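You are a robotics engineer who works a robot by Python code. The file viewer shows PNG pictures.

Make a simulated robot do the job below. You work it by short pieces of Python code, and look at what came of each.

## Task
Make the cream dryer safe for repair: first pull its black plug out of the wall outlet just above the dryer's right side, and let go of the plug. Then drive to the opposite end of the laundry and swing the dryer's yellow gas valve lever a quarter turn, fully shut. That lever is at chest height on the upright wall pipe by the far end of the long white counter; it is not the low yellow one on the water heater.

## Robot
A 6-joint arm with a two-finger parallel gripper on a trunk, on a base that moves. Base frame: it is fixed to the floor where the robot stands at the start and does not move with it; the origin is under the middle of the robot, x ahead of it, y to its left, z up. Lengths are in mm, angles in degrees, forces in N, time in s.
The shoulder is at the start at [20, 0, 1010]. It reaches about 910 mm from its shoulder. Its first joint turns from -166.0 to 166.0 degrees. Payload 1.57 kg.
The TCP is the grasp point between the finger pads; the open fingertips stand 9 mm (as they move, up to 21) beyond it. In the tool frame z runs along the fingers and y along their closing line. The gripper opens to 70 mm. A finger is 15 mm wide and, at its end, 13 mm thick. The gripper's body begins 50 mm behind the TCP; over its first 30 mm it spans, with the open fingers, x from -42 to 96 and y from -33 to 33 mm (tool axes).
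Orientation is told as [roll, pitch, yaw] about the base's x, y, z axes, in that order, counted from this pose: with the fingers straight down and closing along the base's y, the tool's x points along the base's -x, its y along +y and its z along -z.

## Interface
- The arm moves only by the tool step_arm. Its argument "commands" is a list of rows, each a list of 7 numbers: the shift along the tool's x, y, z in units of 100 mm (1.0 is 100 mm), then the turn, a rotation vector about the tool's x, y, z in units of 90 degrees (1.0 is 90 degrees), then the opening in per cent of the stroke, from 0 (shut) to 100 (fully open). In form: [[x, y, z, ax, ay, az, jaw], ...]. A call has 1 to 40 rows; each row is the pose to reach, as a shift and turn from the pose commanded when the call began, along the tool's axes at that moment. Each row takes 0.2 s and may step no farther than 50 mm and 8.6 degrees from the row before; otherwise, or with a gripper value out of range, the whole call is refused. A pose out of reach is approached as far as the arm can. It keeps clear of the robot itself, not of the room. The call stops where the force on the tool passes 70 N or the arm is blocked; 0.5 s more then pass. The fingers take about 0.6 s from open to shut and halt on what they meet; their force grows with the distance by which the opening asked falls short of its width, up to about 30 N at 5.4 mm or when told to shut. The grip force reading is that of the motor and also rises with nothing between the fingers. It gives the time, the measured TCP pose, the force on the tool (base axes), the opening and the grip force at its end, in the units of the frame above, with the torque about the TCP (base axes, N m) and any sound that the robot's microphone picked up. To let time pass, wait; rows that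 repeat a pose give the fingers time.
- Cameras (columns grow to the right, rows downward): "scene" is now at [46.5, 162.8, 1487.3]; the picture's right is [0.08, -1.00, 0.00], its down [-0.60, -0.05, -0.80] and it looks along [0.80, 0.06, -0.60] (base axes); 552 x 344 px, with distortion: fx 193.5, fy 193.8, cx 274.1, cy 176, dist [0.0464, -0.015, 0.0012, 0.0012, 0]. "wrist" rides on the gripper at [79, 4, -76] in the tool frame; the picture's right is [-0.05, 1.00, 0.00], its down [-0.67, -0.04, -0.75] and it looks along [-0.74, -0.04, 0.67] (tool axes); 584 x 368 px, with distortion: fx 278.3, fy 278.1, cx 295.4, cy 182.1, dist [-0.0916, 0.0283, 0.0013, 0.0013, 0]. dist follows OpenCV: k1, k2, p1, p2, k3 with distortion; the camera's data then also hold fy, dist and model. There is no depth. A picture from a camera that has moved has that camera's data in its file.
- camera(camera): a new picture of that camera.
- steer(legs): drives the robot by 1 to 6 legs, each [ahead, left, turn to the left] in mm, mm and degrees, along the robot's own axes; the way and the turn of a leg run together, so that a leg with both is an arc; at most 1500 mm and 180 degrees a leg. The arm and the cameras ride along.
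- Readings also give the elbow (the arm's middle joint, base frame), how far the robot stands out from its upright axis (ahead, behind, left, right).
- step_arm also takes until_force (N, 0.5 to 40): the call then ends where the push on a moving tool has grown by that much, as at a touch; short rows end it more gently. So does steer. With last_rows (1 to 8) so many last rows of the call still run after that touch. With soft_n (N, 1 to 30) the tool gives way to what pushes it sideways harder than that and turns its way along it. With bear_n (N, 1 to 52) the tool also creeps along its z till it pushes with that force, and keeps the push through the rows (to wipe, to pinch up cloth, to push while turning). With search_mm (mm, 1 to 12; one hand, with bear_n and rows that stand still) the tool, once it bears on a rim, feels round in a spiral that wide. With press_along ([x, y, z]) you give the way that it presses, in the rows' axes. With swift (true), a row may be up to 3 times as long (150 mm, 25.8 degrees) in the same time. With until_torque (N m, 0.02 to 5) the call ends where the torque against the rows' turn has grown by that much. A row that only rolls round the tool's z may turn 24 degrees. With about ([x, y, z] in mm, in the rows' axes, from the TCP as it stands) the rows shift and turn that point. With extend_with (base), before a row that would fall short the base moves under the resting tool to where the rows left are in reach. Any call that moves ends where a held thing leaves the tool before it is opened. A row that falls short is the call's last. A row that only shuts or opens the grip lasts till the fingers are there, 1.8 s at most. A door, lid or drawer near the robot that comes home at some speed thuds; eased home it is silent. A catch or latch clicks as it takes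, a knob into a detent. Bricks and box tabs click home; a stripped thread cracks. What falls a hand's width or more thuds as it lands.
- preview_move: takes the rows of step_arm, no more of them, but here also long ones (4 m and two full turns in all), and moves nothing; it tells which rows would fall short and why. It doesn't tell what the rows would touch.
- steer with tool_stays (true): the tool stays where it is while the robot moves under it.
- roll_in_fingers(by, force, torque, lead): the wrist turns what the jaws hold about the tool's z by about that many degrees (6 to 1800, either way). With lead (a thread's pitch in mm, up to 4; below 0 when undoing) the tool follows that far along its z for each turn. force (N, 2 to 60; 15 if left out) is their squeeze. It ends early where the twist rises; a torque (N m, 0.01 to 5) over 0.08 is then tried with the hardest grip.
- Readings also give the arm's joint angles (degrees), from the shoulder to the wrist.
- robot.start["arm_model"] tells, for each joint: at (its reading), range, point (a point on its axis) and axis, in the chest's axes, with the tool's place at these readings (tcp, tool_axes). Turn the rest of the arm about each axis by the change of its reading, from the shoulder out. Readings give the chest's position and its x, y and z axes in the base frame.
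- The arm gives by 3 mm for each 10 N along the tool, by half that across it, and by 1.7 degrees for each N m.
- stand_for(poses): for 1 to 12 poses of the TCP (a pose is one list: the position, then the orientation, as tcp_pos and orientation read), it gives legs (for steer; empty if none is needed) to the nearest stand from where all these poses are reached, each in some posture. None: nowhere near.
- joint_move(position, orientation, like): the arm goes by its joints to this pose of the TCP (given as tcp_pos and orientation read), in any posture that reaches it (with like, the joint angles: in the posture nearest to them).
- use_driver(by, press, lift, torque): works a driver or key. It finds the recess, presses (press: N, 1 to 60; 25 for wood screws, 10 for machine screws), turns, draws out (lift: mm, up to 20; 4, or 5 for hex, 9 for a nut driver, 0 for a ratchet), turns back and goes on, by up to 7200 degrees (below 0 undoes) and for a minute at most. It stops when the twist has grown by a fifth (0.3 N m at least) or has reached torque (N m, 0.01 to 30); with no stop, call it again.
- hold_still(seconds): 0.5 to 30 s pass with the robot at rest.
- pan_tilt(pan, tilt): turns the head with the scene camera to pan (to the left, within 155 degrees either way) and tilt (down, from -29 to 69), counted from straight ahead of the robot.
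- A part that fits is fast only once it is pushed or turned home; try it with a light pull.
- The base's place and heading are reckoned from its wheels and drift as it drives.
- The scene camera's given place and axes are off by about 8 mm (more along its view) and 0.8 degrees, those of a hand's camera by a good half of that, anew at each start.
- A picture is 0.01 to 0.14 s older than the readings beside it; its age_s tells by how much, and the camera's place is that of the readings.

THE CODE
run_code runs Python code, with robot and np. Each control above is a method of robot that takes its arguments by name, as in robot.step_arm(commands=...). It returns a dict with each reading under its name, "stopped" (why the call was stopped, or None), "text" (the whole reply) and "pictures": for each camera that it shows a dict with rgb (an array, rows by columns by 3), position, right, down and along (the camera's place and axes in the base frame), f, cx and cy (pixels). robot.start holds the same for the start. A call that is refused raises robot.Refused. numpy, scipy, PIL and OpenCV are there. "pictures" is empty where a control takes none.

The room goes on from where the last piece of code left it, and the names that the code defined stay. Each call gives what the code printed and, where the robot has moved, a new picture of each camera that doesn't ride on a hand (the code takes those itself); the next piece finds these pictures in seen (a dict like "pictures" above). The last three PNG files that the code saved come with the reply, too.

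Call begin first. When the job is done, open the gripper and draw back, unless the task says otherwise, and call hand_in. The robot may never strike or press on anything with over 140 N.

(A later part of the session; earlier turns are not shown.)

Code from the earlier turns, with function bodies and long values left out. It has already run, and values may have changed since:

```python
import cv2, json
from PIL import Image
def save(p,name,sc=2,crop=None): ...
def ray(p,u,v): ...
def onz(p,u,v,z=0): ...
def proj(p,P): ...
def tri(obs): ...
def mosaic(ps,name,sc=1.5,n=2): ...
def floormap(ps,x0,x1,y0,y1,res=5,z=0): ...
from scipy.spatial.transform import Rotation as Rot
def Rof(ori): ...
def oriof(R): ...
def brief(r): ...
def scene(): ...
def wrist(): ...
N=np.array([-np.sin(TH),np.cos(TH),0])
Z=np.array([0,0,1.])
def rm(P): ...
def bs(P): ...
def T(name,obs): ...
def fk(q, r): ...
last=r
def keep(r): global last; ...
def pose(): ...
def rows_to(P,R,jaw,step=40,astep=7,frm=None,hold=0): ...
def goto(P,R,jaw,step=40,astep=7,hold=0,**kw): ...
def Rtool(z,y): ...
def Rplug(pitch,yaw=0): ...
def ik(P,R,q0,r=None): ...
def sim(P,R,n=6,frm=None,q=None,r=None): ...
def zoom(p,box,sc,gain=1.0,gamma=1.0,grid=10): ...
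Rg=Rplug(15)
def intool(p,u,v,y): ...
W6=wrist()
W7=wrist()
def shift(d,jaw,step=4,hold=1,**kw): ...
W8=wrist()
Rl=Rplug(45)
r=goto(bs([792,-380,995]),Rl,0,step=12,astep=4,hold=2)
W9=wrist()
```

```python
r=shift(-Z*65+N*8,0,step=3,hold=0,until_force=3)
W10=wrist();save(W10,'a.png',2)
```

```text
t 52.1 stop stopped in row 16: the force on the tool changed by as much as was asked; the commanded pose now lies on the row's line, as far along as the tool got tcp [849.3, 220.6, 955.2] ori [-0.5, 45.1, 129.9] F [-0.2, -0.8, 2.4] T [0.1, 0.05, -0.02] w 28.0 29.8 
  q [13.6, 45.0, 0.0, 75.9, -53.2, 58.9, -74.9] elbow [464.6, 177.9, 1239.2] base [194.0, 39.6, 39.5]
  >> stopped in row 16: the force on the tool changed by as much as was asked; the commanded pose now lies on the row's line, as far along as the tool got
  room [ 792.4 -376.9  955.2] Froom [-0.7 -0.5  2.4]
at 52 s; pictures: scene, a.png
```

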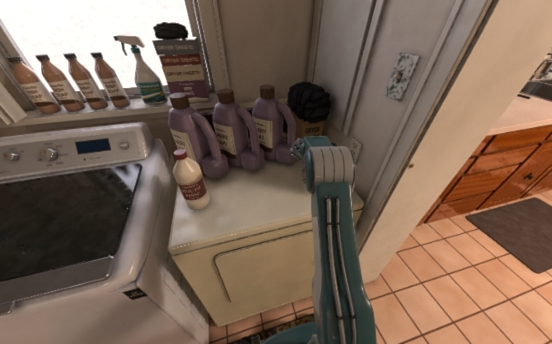

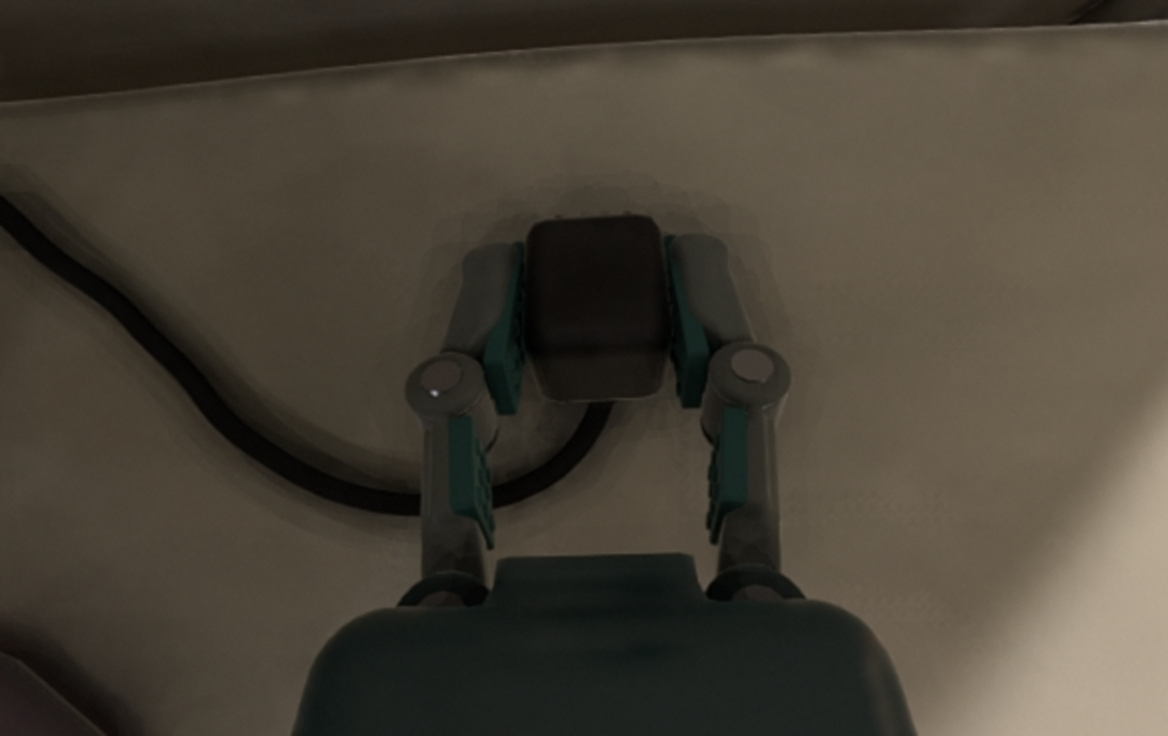

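```python
r=keep(robot.step_arm(commands=[[0,0,0,0,0,0,j] for j in (38,45,52,60,70,80,90,100,100)]));brief(r)
save(wrist(),'a.png',2)
p0,Rc=pose()
r=shift(-Rc[:,2]*50+Z*30,100,step=12)
save(wrist(),'b.png',2)
```

```text
t 55.5 stop None tcp [849.1, 220.9, 955.1] ori [0.0, 44.9, 130.2] F [0.3, -0.4, 0.4] T [0.01, 0.01, 0.0] w 69.9 0.0 
  q [13.6, 45.2, 0.0, 75.6, -52.8, 59.3, -75.5] elbow [467.4, 179.5, 1239.2] base [194.0, 39.6, 39.5]
t 58.0 stop None tcp [826.1, 245.8, 1018.9] ori [0.0, 44.9, 130.2] F [-0.2, -0.7, 0.4] T [0.04, 0.02, 0.0] w 69.9 0.1 
  q [10.3, 39.6, 0.0, 74.5, -49.6, 65.7, -79.3] elbow [441.2, 178.4, 1267.8] base [194.0, 39.6, 39.5]
  room [ 790.8 -342.7 1018.9] Froom [-0.6 -0.4  0.4]
at 58 s; pictures: scene, a.png, b.png
```

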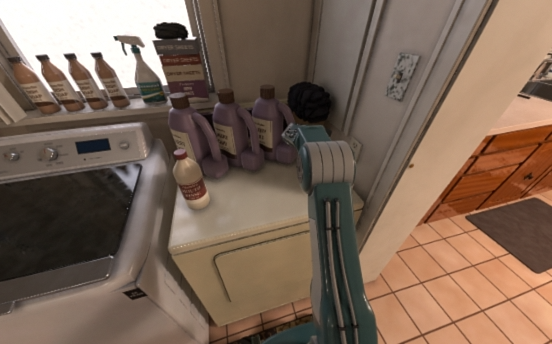

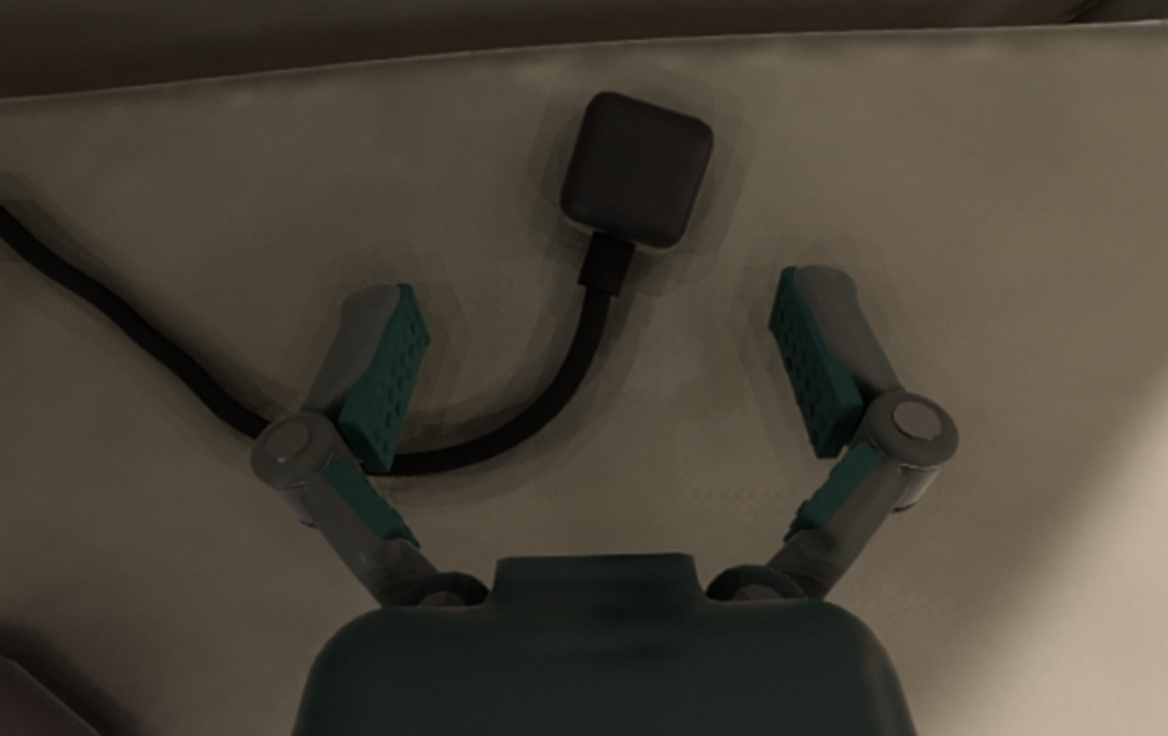

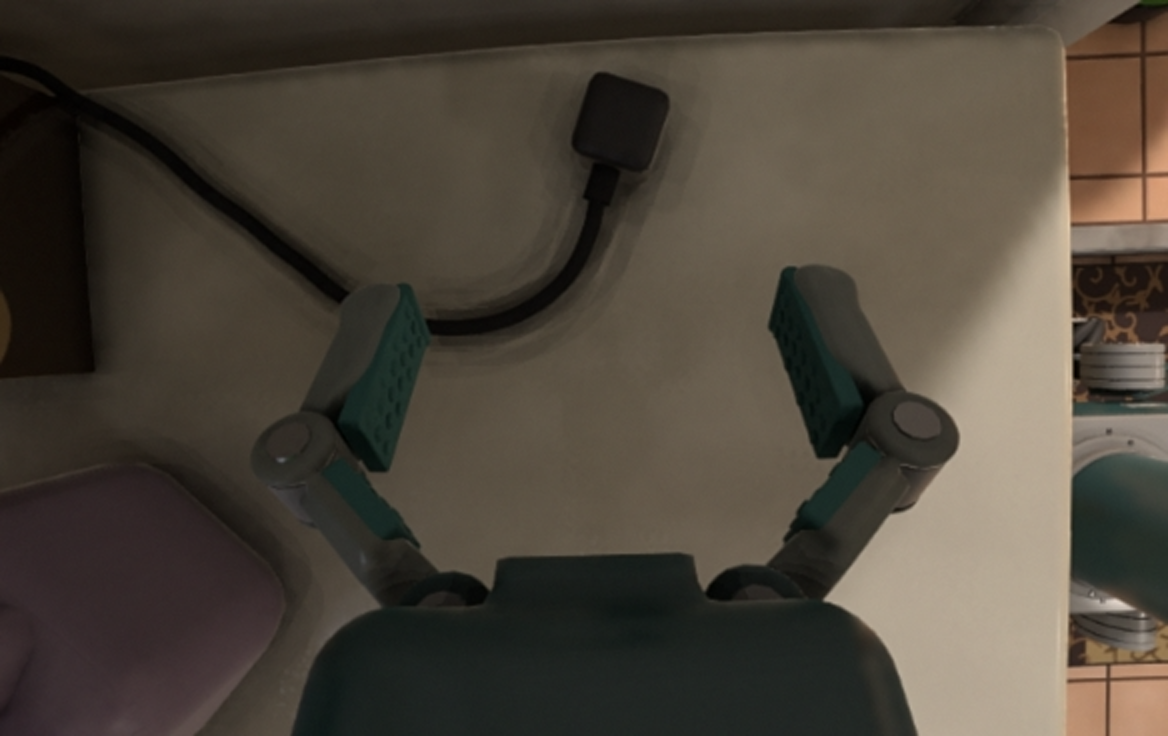

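```python
Wa=wrist();r=keep(robot.hold_still(seconds=6));Wb=wrist()
def blob(p,box):
    x0,y0,x1,y1=box;g=p['rgb'][y0:y1,x0:x1].mean(2);m=g<55;ys,xs=np.nonzero(m);return xs.mean()+x0,ys.mean()+y0,m.sum()
print(blob(Wa,(275,30,345,90)),blob(Wb,(275,30,345,90)),rm(onz(Wb,310,60,965)))
r=goto(bs([740,-320,1110]),Rplug(30),100,step=25)
save(wrist(),'a.png',2)
Rdown=Rof([0,0,40])
r=goto(bs([174+336,-94-150,1232]),Rdown,100,step=30,hold=1)
```

```text
(np.float64(306.33742802303266), np.float64(64.66717850287908), np.int64(2605)) (np.float64(306.3677058353317), np.float64(64.88968824940048), np.int64(2502)) [ 783.  -405.7  965. ]
t 65.5 stop None tcp [770.6, 232.7, 1111.0] ori [-0.2, 60.1, 129.9] F [-0.1, -0.1, -1.3] T [0.01, -0.02, -0.04] w 69.9 0.0 
  q [5.7, 27.5, 0.0, 86.2, -63.9, 73.5, -71.5] elbow [378.1, 166.8, 1313.6] base [194.0, 39.6, 39.5]
  room [ 739.9 -317.1 1111. ]
t 69.8 stop None tcp [548.0, 141.2, 1229.5] ori [0.0, -0.2, 39.8] F [-0.6, -0.4, -0.5] T [-0.03, -0.01, -0.03] w 69.9 0.2 
  q [25.4, -7.8, 0.0, 96.7, 0.2, 90.8, -25.4] elbow [202.1, 50.8, 1374.5] base [194.0, 39.6, 39.5]
  room [ 510.6 -244.1 1229.5]
at 70 s; pictures: scene, a.png
```

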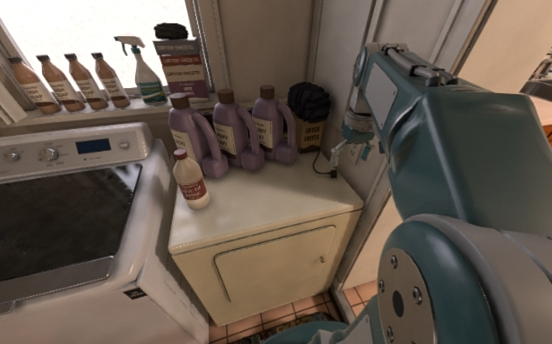

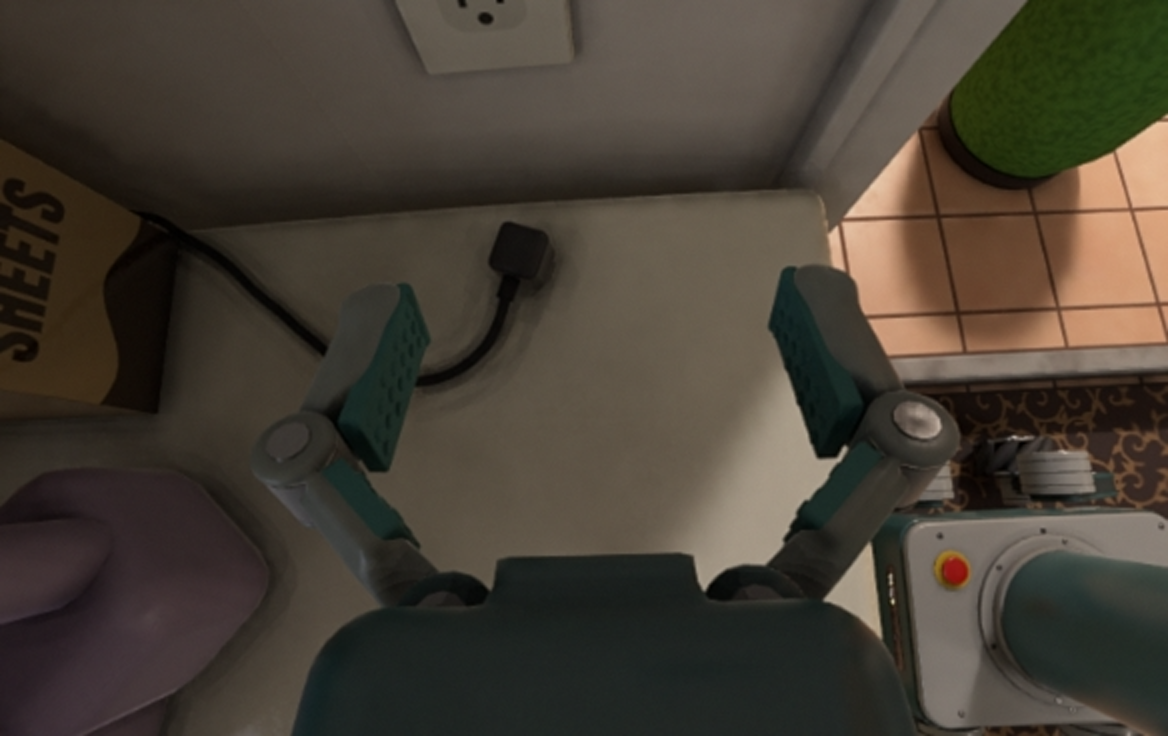

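```python
r=keep(robot.steer(legs=[[-350,200,0],[-450,250,0],[-300,500,0]]));brief(r)
if not r['stopped']:
    robot.pan_tilt(pan=0,tilt=40);save(scene(),'a.png',2)
    r=keep(robot.steer(legs=[[0,0,180]]));brief(r)
print(rm([*r['robot x, y, heading'][:2],0]))
robot.pan_tilt(pan=0,tilt=20);Q0=scene();save(Q0,'b.png',3)
```

```text
t 78.5 stop None tcp [-915.1, 180.0, 1226.6] ori [-0.2, -0.2, 40.0] F [0.4, 0.3, -0.8] T [-0.03, -0.01, -0.01] w 69.9 0.0 
  q [25.2, -7.8, 0.0, 96.7, 0.0, 90.8, -25.3] elbow [-1260.3, 84.7, 1373.4] base [-1261.5, 75.6, 39.8]
t 87.2 stop None tcp [-1614.4, -27.8, 1227.5] ori [-0.1, -0.1, -139.5] F [0.1, -0.3, -0.2] T [0.0, 0.0, 0.0] w 69.9 0.0 
  q [25.2, -7.7, 0.0, 96.7, 0.0, 90.8, -25.3] elbow [-1269.0, 67.7, 1373.4] base [-1265.6, 74.7, -139.8]
[-921.5  870.7    0. ]
at 88 s; pictures: scene, a.png, b.png
```

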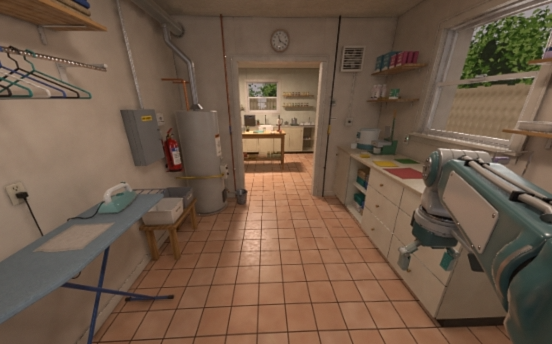

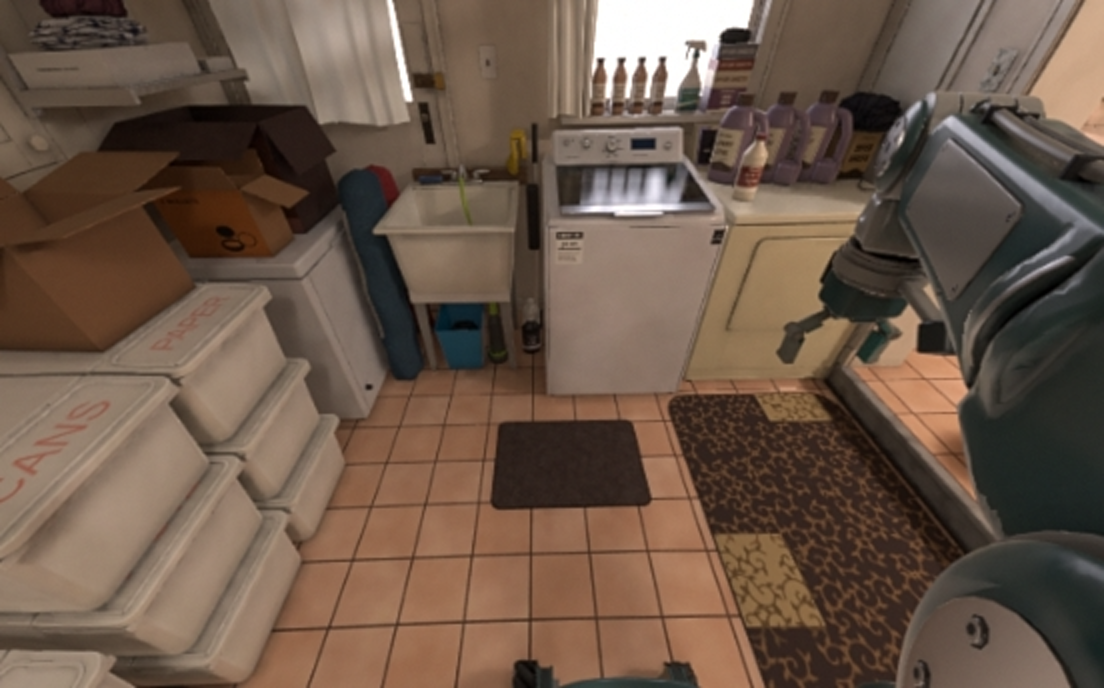

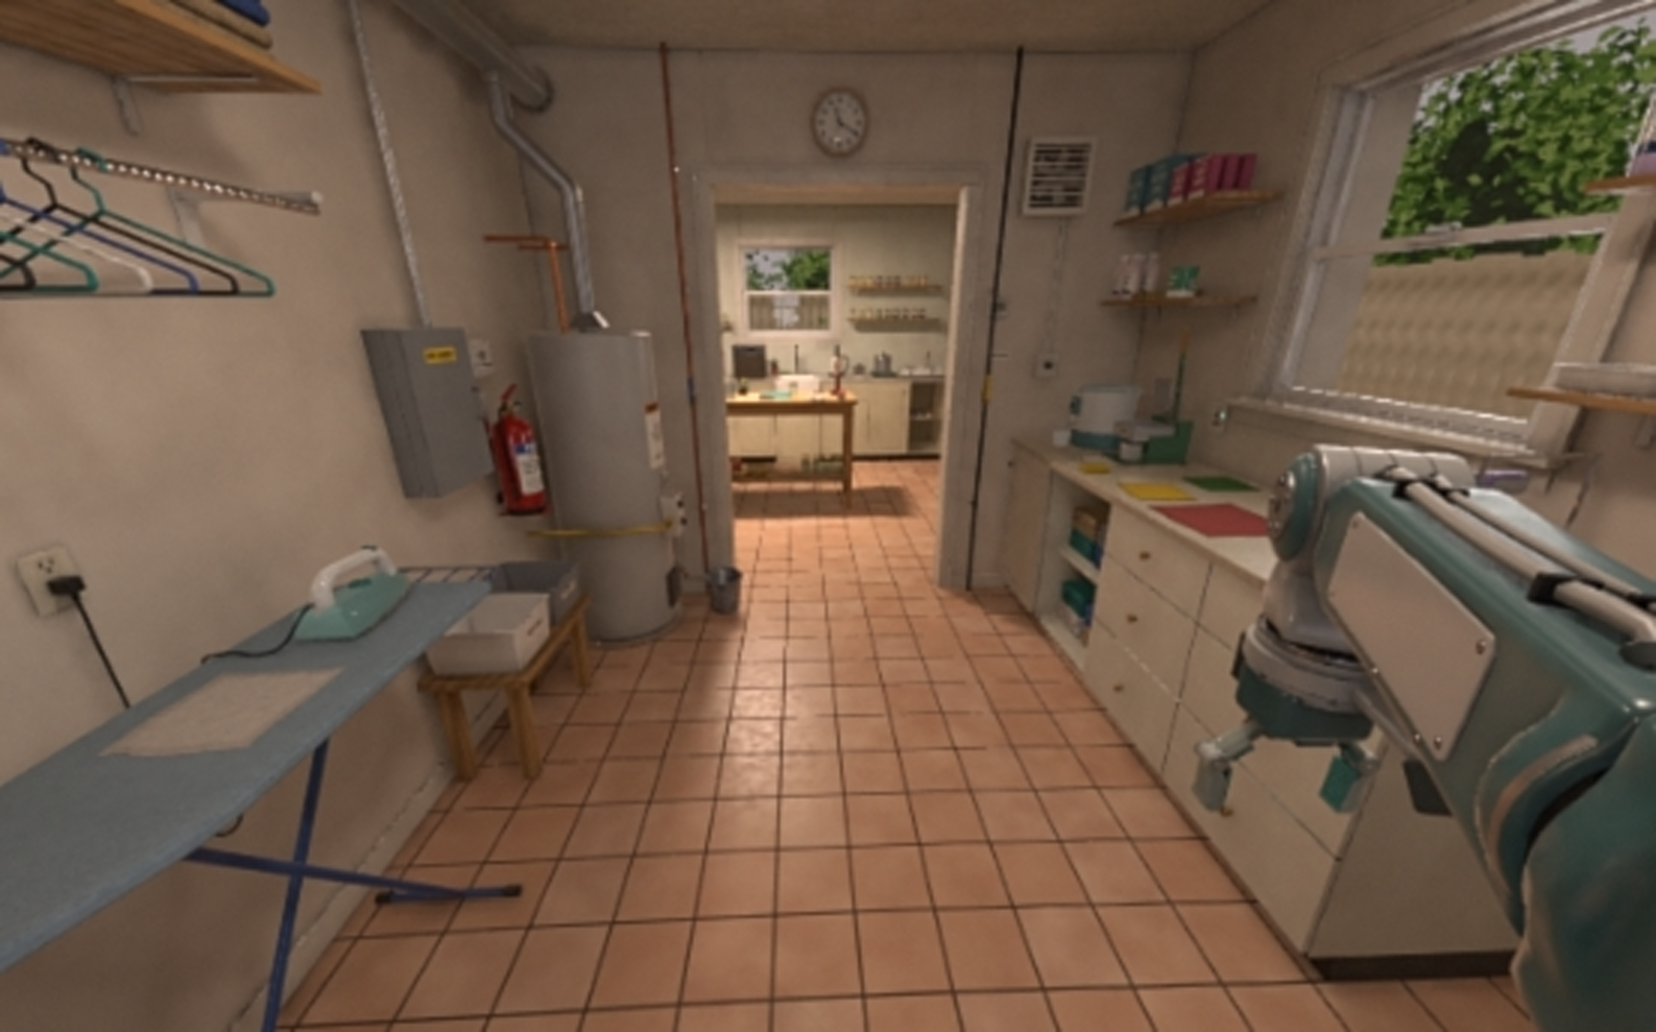

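```python
for nm,(u,v) in dict(pipefoot=(323,196),jamb=(313,195),counter_far=(335,195),counter_near=(438,326),bucket=(242,204),board=(172,297)).items(): print(nm,rm(onz(Q0,u,v,0)))
r=keep(robot.steer(legs=[[1100,-200,0],[900,-150,0]]));brief(r);print(rm([*r['robot x, y, heading'][:2],0]))
robot.pan_tilt(pan=-15,tilt=25);Q1=scene();save(Q1,'b.png',3)
```

```text
pipefoot [-4098.6  1566.8     0. ]
jamb [-4137.   1397.4     0. ]
counter_far [-4142.4  1790.2    -0. ]
counter_near [-1976.8  1896.5     0. ]
bucket [-3790.7   176.1     0. ]
board [-2179.1  -144.8     0. ]
t 98.4 stop None tcp [-3343.1, -1055.1, 1225.4] ori [0.1, -0.1, -138.6] F [0.4, -0.3, 0.1] T [0.0, -0.01, -0.01] w 69.9 0.1 
  q [25.2, -7.7, 0.0, 96.7, 0.0, 90.9, -25.3] elbow [-2997.1, -956.8, 1374.5] base [-2994.5, -947.2, -138.9]
[-2902.8  1199.2     0. ]
at 100 s; pictures: scene, b.png
```

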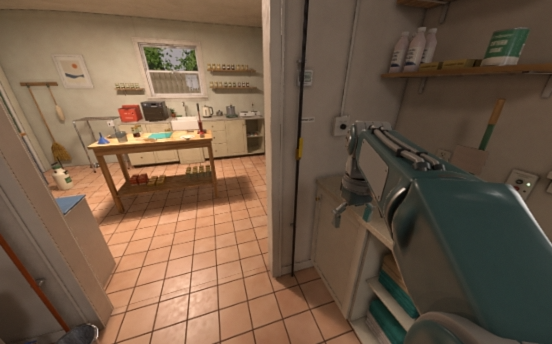

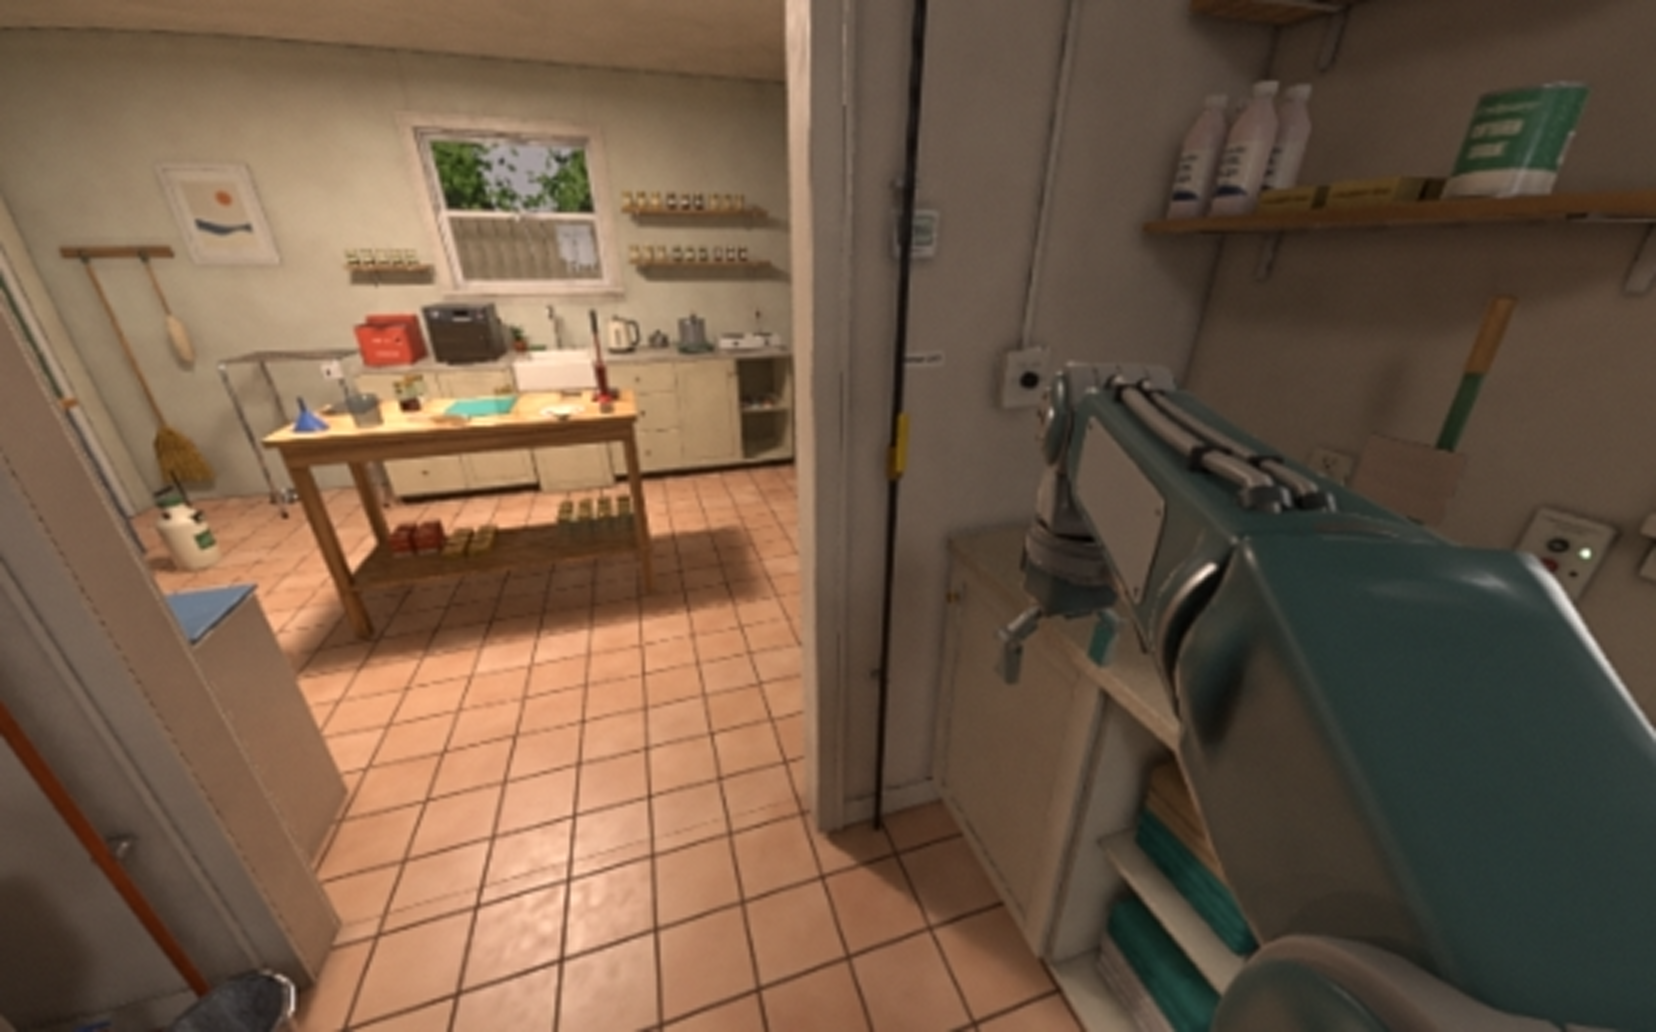

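```python
for nm,(u,v) in dict(pipefoot=(292,276),jamb=(274,277),counter_far=(313,266),counter_near=(347,319),leftjamb=(104,328)).items(): print(nm,rm(onz(Q1,u,v,0)))
T('valve',[(Q0,329,130),(Q1,299.5,149)])
Image.fromarray(zoom(Q1,(270,100,340,180),10,1.5,.8)).save('a.png')
robot.pan_tilt(pan=-15,tilt=55);Q2=scene()
def floormap_room(ps,*a,**k):
    qs=[dict(p,position=rm(p['position']),right=rm(p['right']),down=rm(p['down']),along=rm(p['along'])) for p in ps]
    return floormap(qs,*a,**k)
Image.fromarray(floormap_room([Q2],-4700,-2400,0,2400,2.5)).save('b.png')
```

```text
pipefoot [-4056.2  1506.      0. ]
jamb [-4083.7  1351.6    -0. ]
counter_far [-4108.4  1726.2     0. ]
counter_near [-3648.4  1775.6     0. ]
leftjamb [-3999.    141.4    -0. ]
valve room [-4106.9  1546.6  1135.8] [17.7, 17.7]
at 101 s; pictures: scene, a.png, b.png
```

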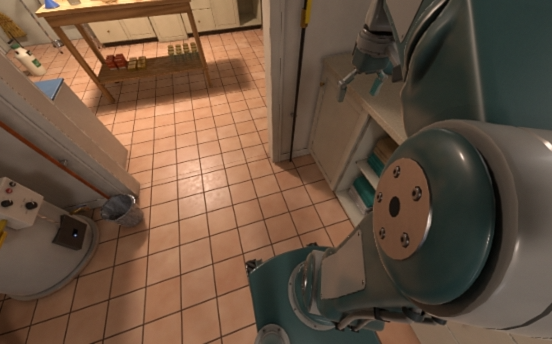

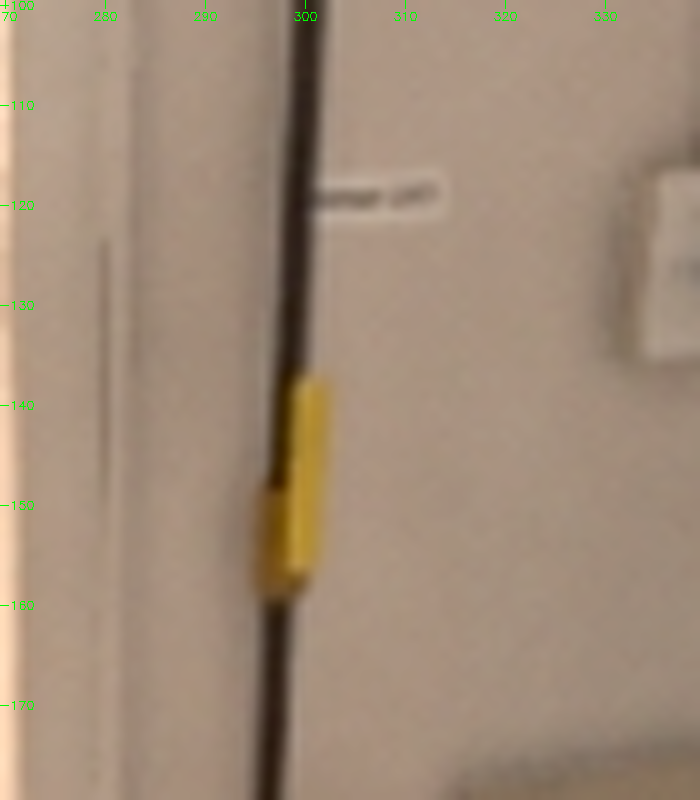

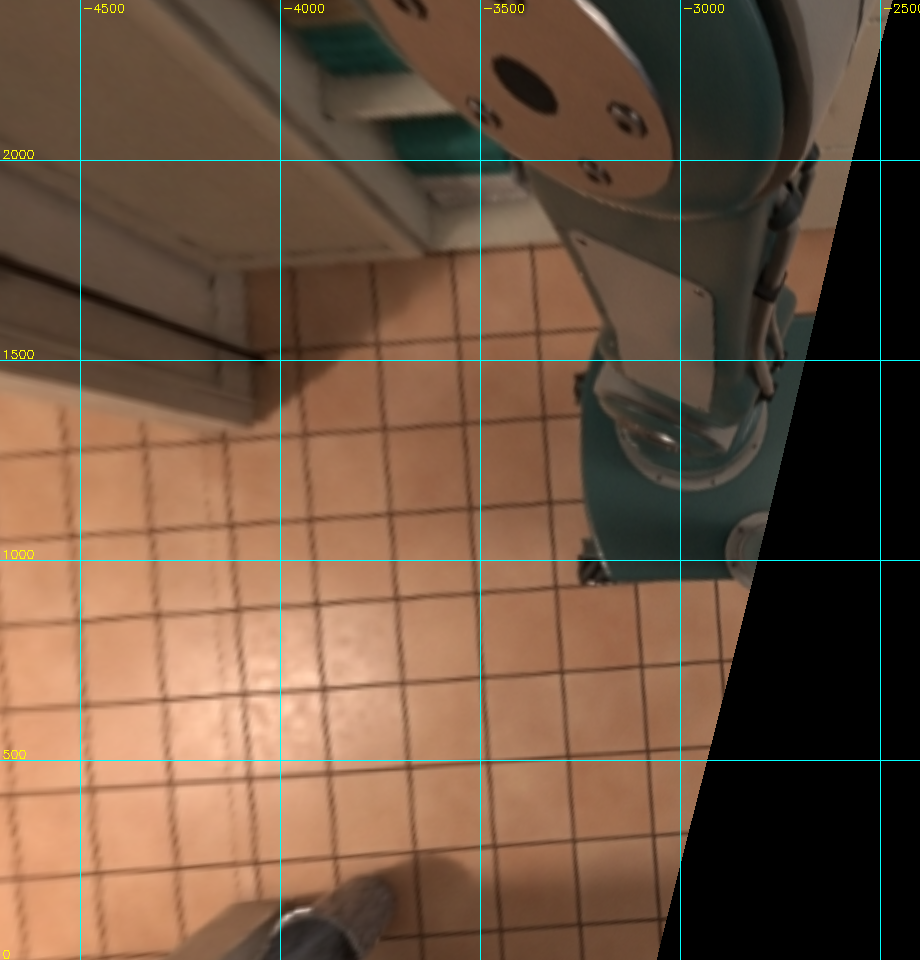

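```python
foot=onz(Q2,291,161,0);print(rm(foot))
TH2=np.radians(44.5+180)
A=np.array([np.cos(TH2),np.sin(TH2),0]);L=np.array([-np.sin(TH2),np.cos(TH2),0])
RM=np.array([A,L,Z]).T;O=foot.copy()
def rv_(v): return RM.T@np.array(v,float)
def rm(P): return RM.T@(np.array(P,float)-O)
def bs(P): return RM@np.array(P,float)+O
def shift(d,jaw,step=4,hold=1,**kw):
    p0,Rc=pose();d=np.array(d,float);n=max(1,int(np.ceil(np.linalg.norm(d)/step)));t=Rc.T@d/100
    rows=[[*(float(x) for x in t*k/n),0,0,0,jaw] for k in range(1,n+1)];rows+=[rows[-1]]*hold
    r=keep(robot.step_arm(commands=rows,**kw));brief(r);print('  room',rm(r['tcp_pos']),'Froom',rv_(r['contact_force']));return r
def basepos(): return rm([*last['robot x, y, heading'][:2],0])
print(basepos(),rm(onz(Q2,354,228,0)),rm(onz(Q2,309,151,0)))
def drive_to(a,l,hd,**kw):
    x,y,h=last['robot x, y, heading'];d=bs([a,l,0])[:2]-[x,y];hr=np.radians(h)
    dh=(hd-h+180)%360-180;hm=hr+np.radians(dh)/2
    leg=[float(d[0]*np.cos(hm)+d[1]*np.sin(hm)),float(-d[0]*np.sin(hm)+d[1]*np.cos(hm)),float(dh)]
    r=keep(robot.steer(legs=[leg],**kw));brief(r);print(leg,basepos());return r
r=drive_to(-760,200,-135.5)
def Rv(pitch,roll=0,yaw=0):
    a=np.radians(pitch);b=np.radians(yaw);h=A*np.cos(b)+L*np.sin(b)
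    z=h*np.cos(a)-Z*np.sin(a);R=Rtool(z,np.cross(Z,h))
    return R@Rot.from_euler('z',roll,degrees=True).as_matrix()
robot.pan_tilt(pan=-22,tilt=25);Q3=scene();save(Q3,'a.png',3)
print(RM.T@Rv(45))
sim(bs([-260,0,1200]),Rv(35),3)
```

```text
[-4041.2  1510.9    -0. ]
[-1110.5   400.1     0. ] [-767.2 -216.7    0. ] [  64.1 -218.1    0. ]
t 103.6 stop None tcp [-3718.4, -1182.3, 1225.2] ori [-0.1, -0.1, -134.7] F [-0.2, -1.0, -0.3] T [0.04, 0.01, 0.02] w 69.9 0.1 
  q [25.2, -7.7, 0.0, 96.7, 0.0, 90.8, -25.3] elbow [-3380.4, -1058.6, 1371.7] base [-3380.5, -1048.9, -134.8]
[356.2496729209684, -189.59282768944215, 3.4000000000000057] [-763.9  202.1    0. ]
[[-0.7 -0.   0.7]
 [-0.   1.  -0. ]
 [-0.7 -0.  -0.7]]
[ 28.2  -6.8   0.   98.3   8.9  72.3 -29.6] 0.0 elb [-751.1  206.2 1369.2] wr [-433.2   40.1 1398.1] tcp [-372.9   40.2 1216.8]
[ 30.9  -5.1   0.  102.4  22.5  52.2 -39.5] 0.0 elb [-741.6  200.9 1369.2] wr [-430.7   19.9 1361.6] tcp [-316.5   20.1 1208.4]
[ 32.4  -0.9   0.  106.3  49.5  34.5 -63.4] 0.0 elb [-718.6  186.6 1367.8] wr [-416.5   -0.1 1309.6] tcp [-260.   -0. 1200.]
at 105 s; pictures: scene, a.png
```

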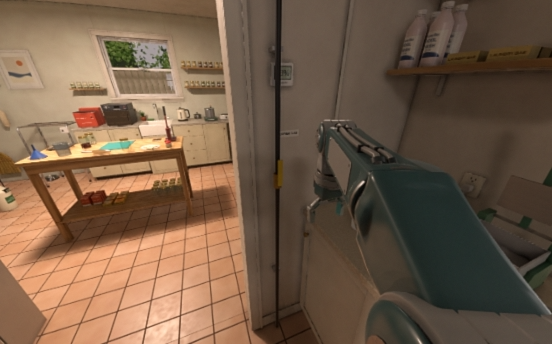

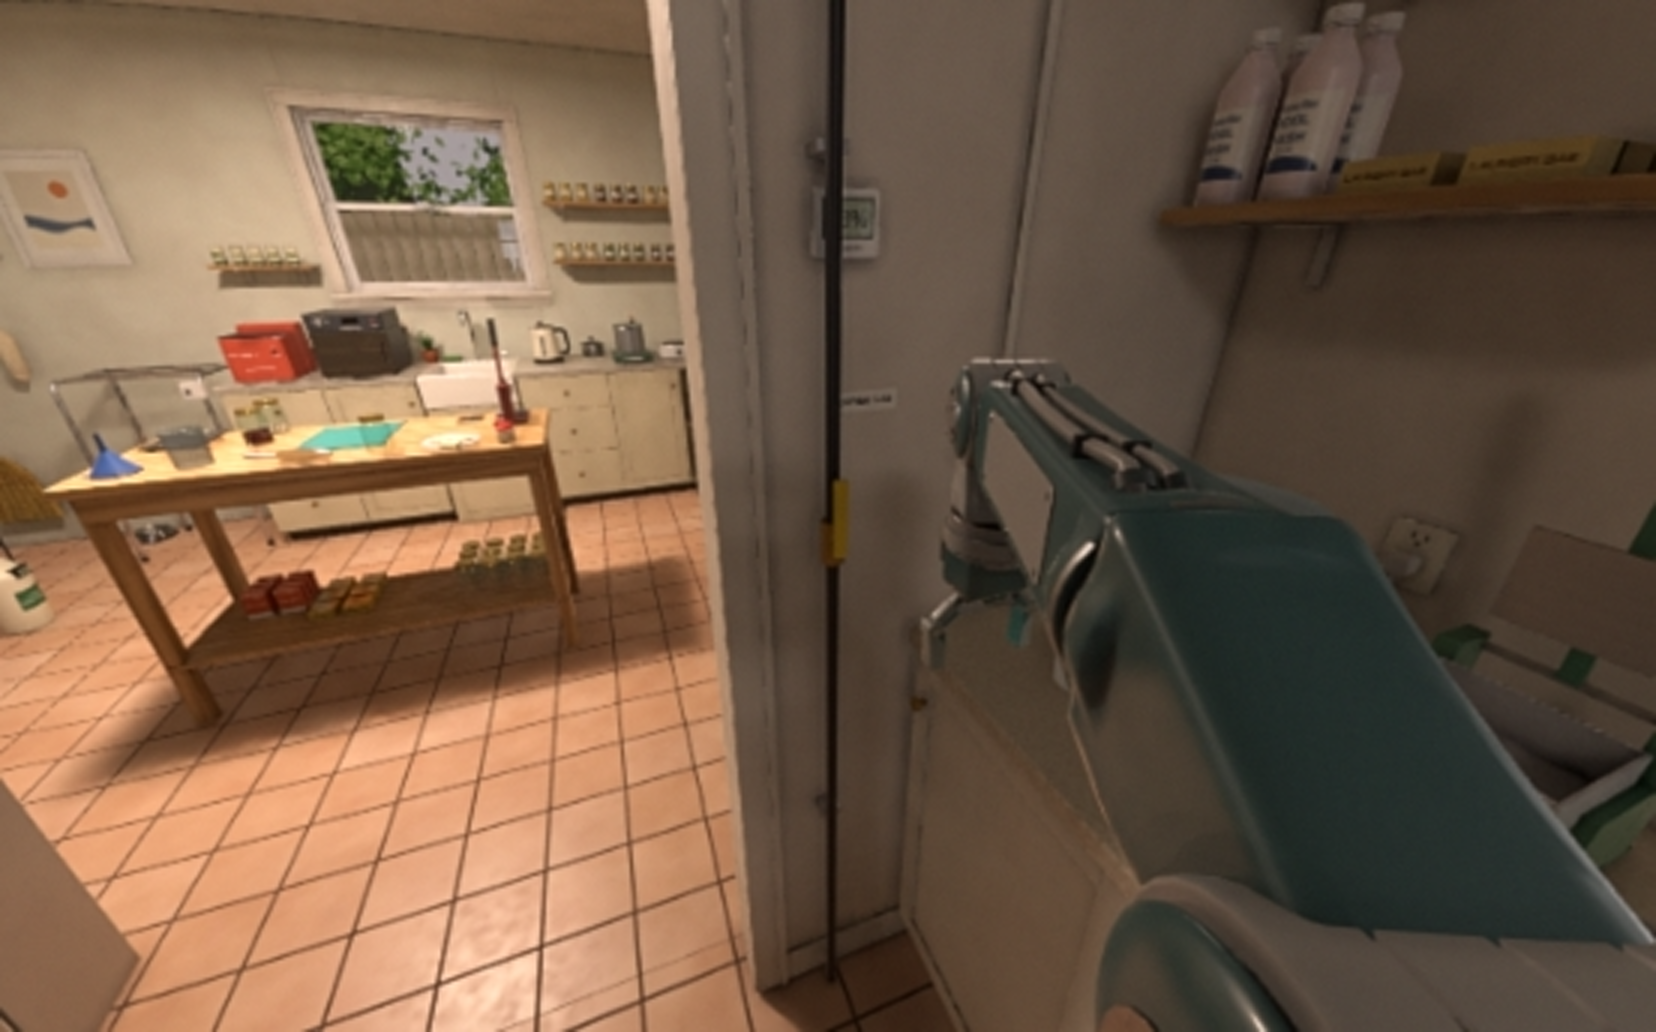

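```python
print(rm(onz(Q3,277,326,0)));T('lever top',[(Q3,280,160),(Q1,300.5,137)])
r=goto(bs([-190,0,1190]),Rv(38),100,step=30,hold=2);V1=wrist()
def flip(p,name,sc=2,gain=1.3):
    im=np.clip(p['rgb'].astype(float)*gain,0,255).astype(np.uint8)
    Image.fromarray(cv2.resize(im,None,fx=sc,fy=sc,interpolation=cv2.INTER_CUBIC)).save(name)
flip(V1,'a.png')
```

```text
[15.   6.4  0. ]
lever top room [ -53.1   29.8 1238. ] [1.0, 1.0]
t 108.1 stop None tcp [-3931.9, -1305.8, 1195.6] ori [-0.1, -51.7, -135.3] F [-0.5, 0.1, 0.2] T [-0.01, 0.0, 0.01] w 69.9 0.1 
  q [27.4, 9.1, 0.0, 94.5, 38.9, 34.2, -51.2] elbow [-3486.6, -1092.5, 1362.8] base [-3381.0, -1048.5, -134.8]
  room [-190.5   -1.2 1195.6]
at 108 s; pictures: scene, a.png
```

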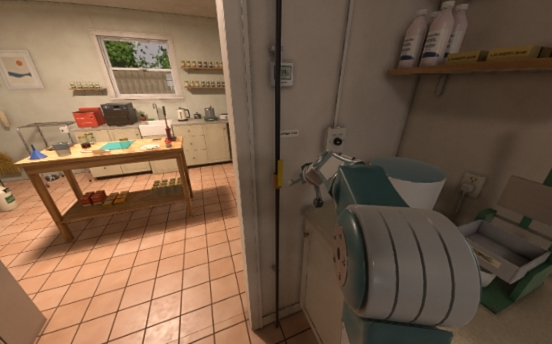

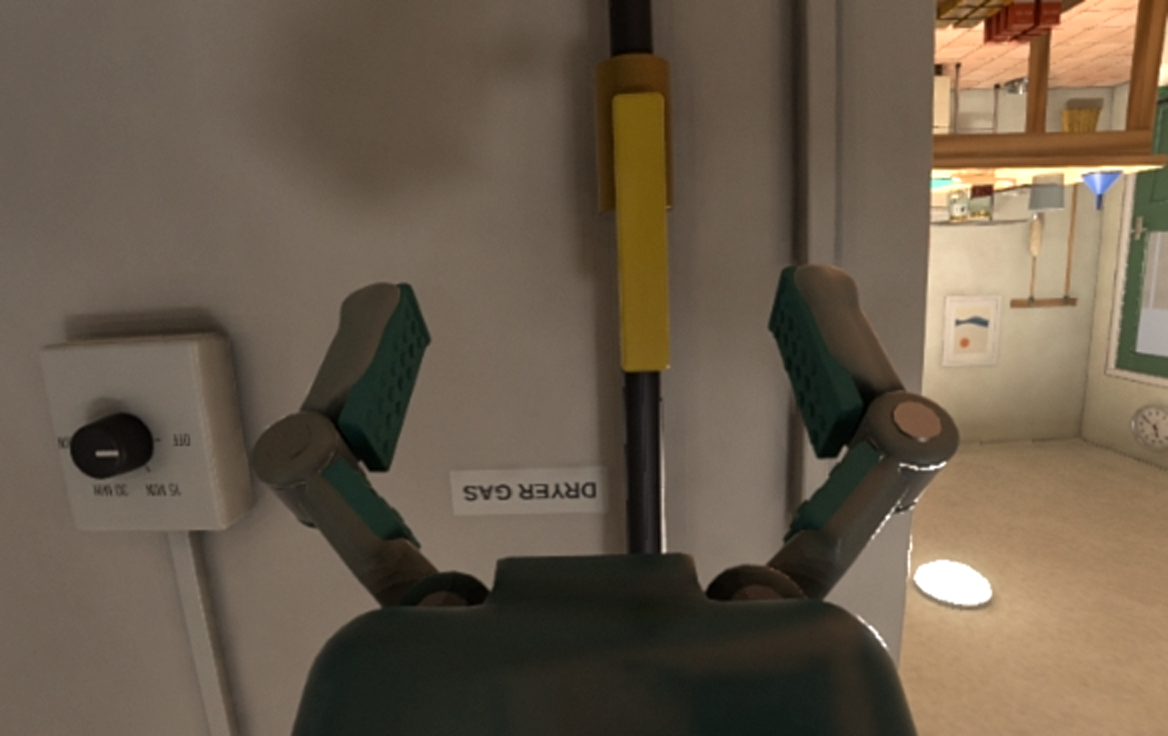

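```python
sim(bs([-150,110,1170]),Rv(42,0,-40),2)
r=goto(bs([-150,110,1170]),Rv(42,0,-40),100,step=25,astep=5,hold=2);V2=wrist();flip(V2,'a.png')
q=sim(bs([-150,-50,1170]),Rv(42,0,25),3)
```

```text
[ 13.2   8.7   0.   95.6 -12.3  26.6  16. ] 0.0 elb [-655.4  181.1 1357.7] wr [-307.8  103.6 1306. ] tcp [-170.3   54.4 1182.8]
[  0.7  14.9   0.   88.7 -42.9  44.7  62.7] 0.0 elb [-615.5  201.2 1345.5] wr [-258.8  201.2 1297.9] tcp [-150.  110. 1170.]
t 111.0 stop None tcp [-3883.0, -1413.9, 1170.4] ori [0.4, -48.5, -175.9] F [0.4, -0.1, 0.6] T [-0.01, -0.02, -0.02] w 69.9 0.1 
  q [0.8, 14.7, 0.0, 89.5, -43.7, 43.8, 63.8] elbow [-3485.8, -1151.7, 1348.6] base [-3380.3, -1047.0, -134.7]
  room [-149.6  110.2 1170.4]
[13.  12.5  0.  92.1 -9.7 27.5 12.7] 0.0 elb [-632.9  177.7 1351. ] wr [-285.4  101.6 1297.2] tcp [-149.8   56.8 1170.3]
[ 25.2  16.9   0.   86.1  34.9  37.6 -48.3] 0.0 elb [-616.9  143.5 1341.2] wr [-292.1   -4.9 1297.5] tcp [-149.9    3.4 1170.1]
[ 34.5  27.7   0.   70.   46.2  61.8 -74. ] 0.0 elb [-577.6   89.9 1308.5] wr [-278.7 -110.1 1297.9] tcp [-150.  -50. 1170.]
at 111 s; pictures: scene, a.png
```

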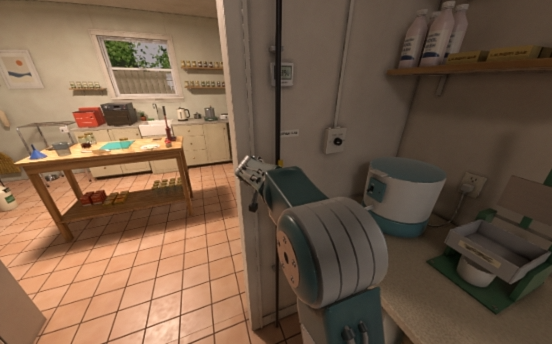

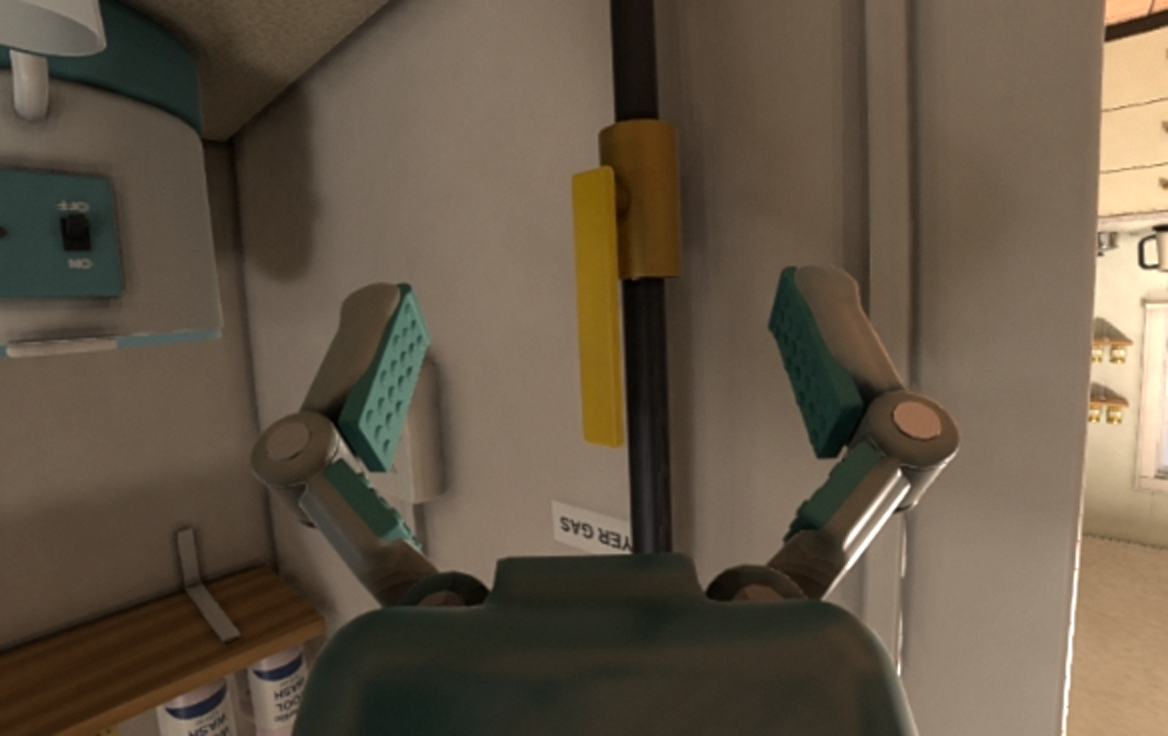

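```python
r=goto(bs([-140,-45,1165]),Rv(42,0,30),100,step=25,astep=5,hold=2);V3=wrist()
Image.fromarray(np.hstack([zoom(V1,(280,10,360,230),5,1.6,.8),zoom(V2,(275,30,355,250),5,1.6,.8)])).save('a.png')
flip(V3,'b.png')
```

```text
t 115.2 stop None tcp [-4000.1, -1310.0, 1162.7] ori [0.3, -47.6, -105.7] F [-0.1, -0.3, 0.3] T [-0.01, 0.0, -0.01] w 69.9 0.1 
  q [34.0, 30.6, 0.0, 66.8, 46.7, 65.4, -76.9] elbow [-3605.8, -1107.0, 1304.6] base [-3380.2, -1047.1, -134.7]
  room [-138.9  -46.  1162.7]
at 115 s; pictures: scene, a.png, b.png
```

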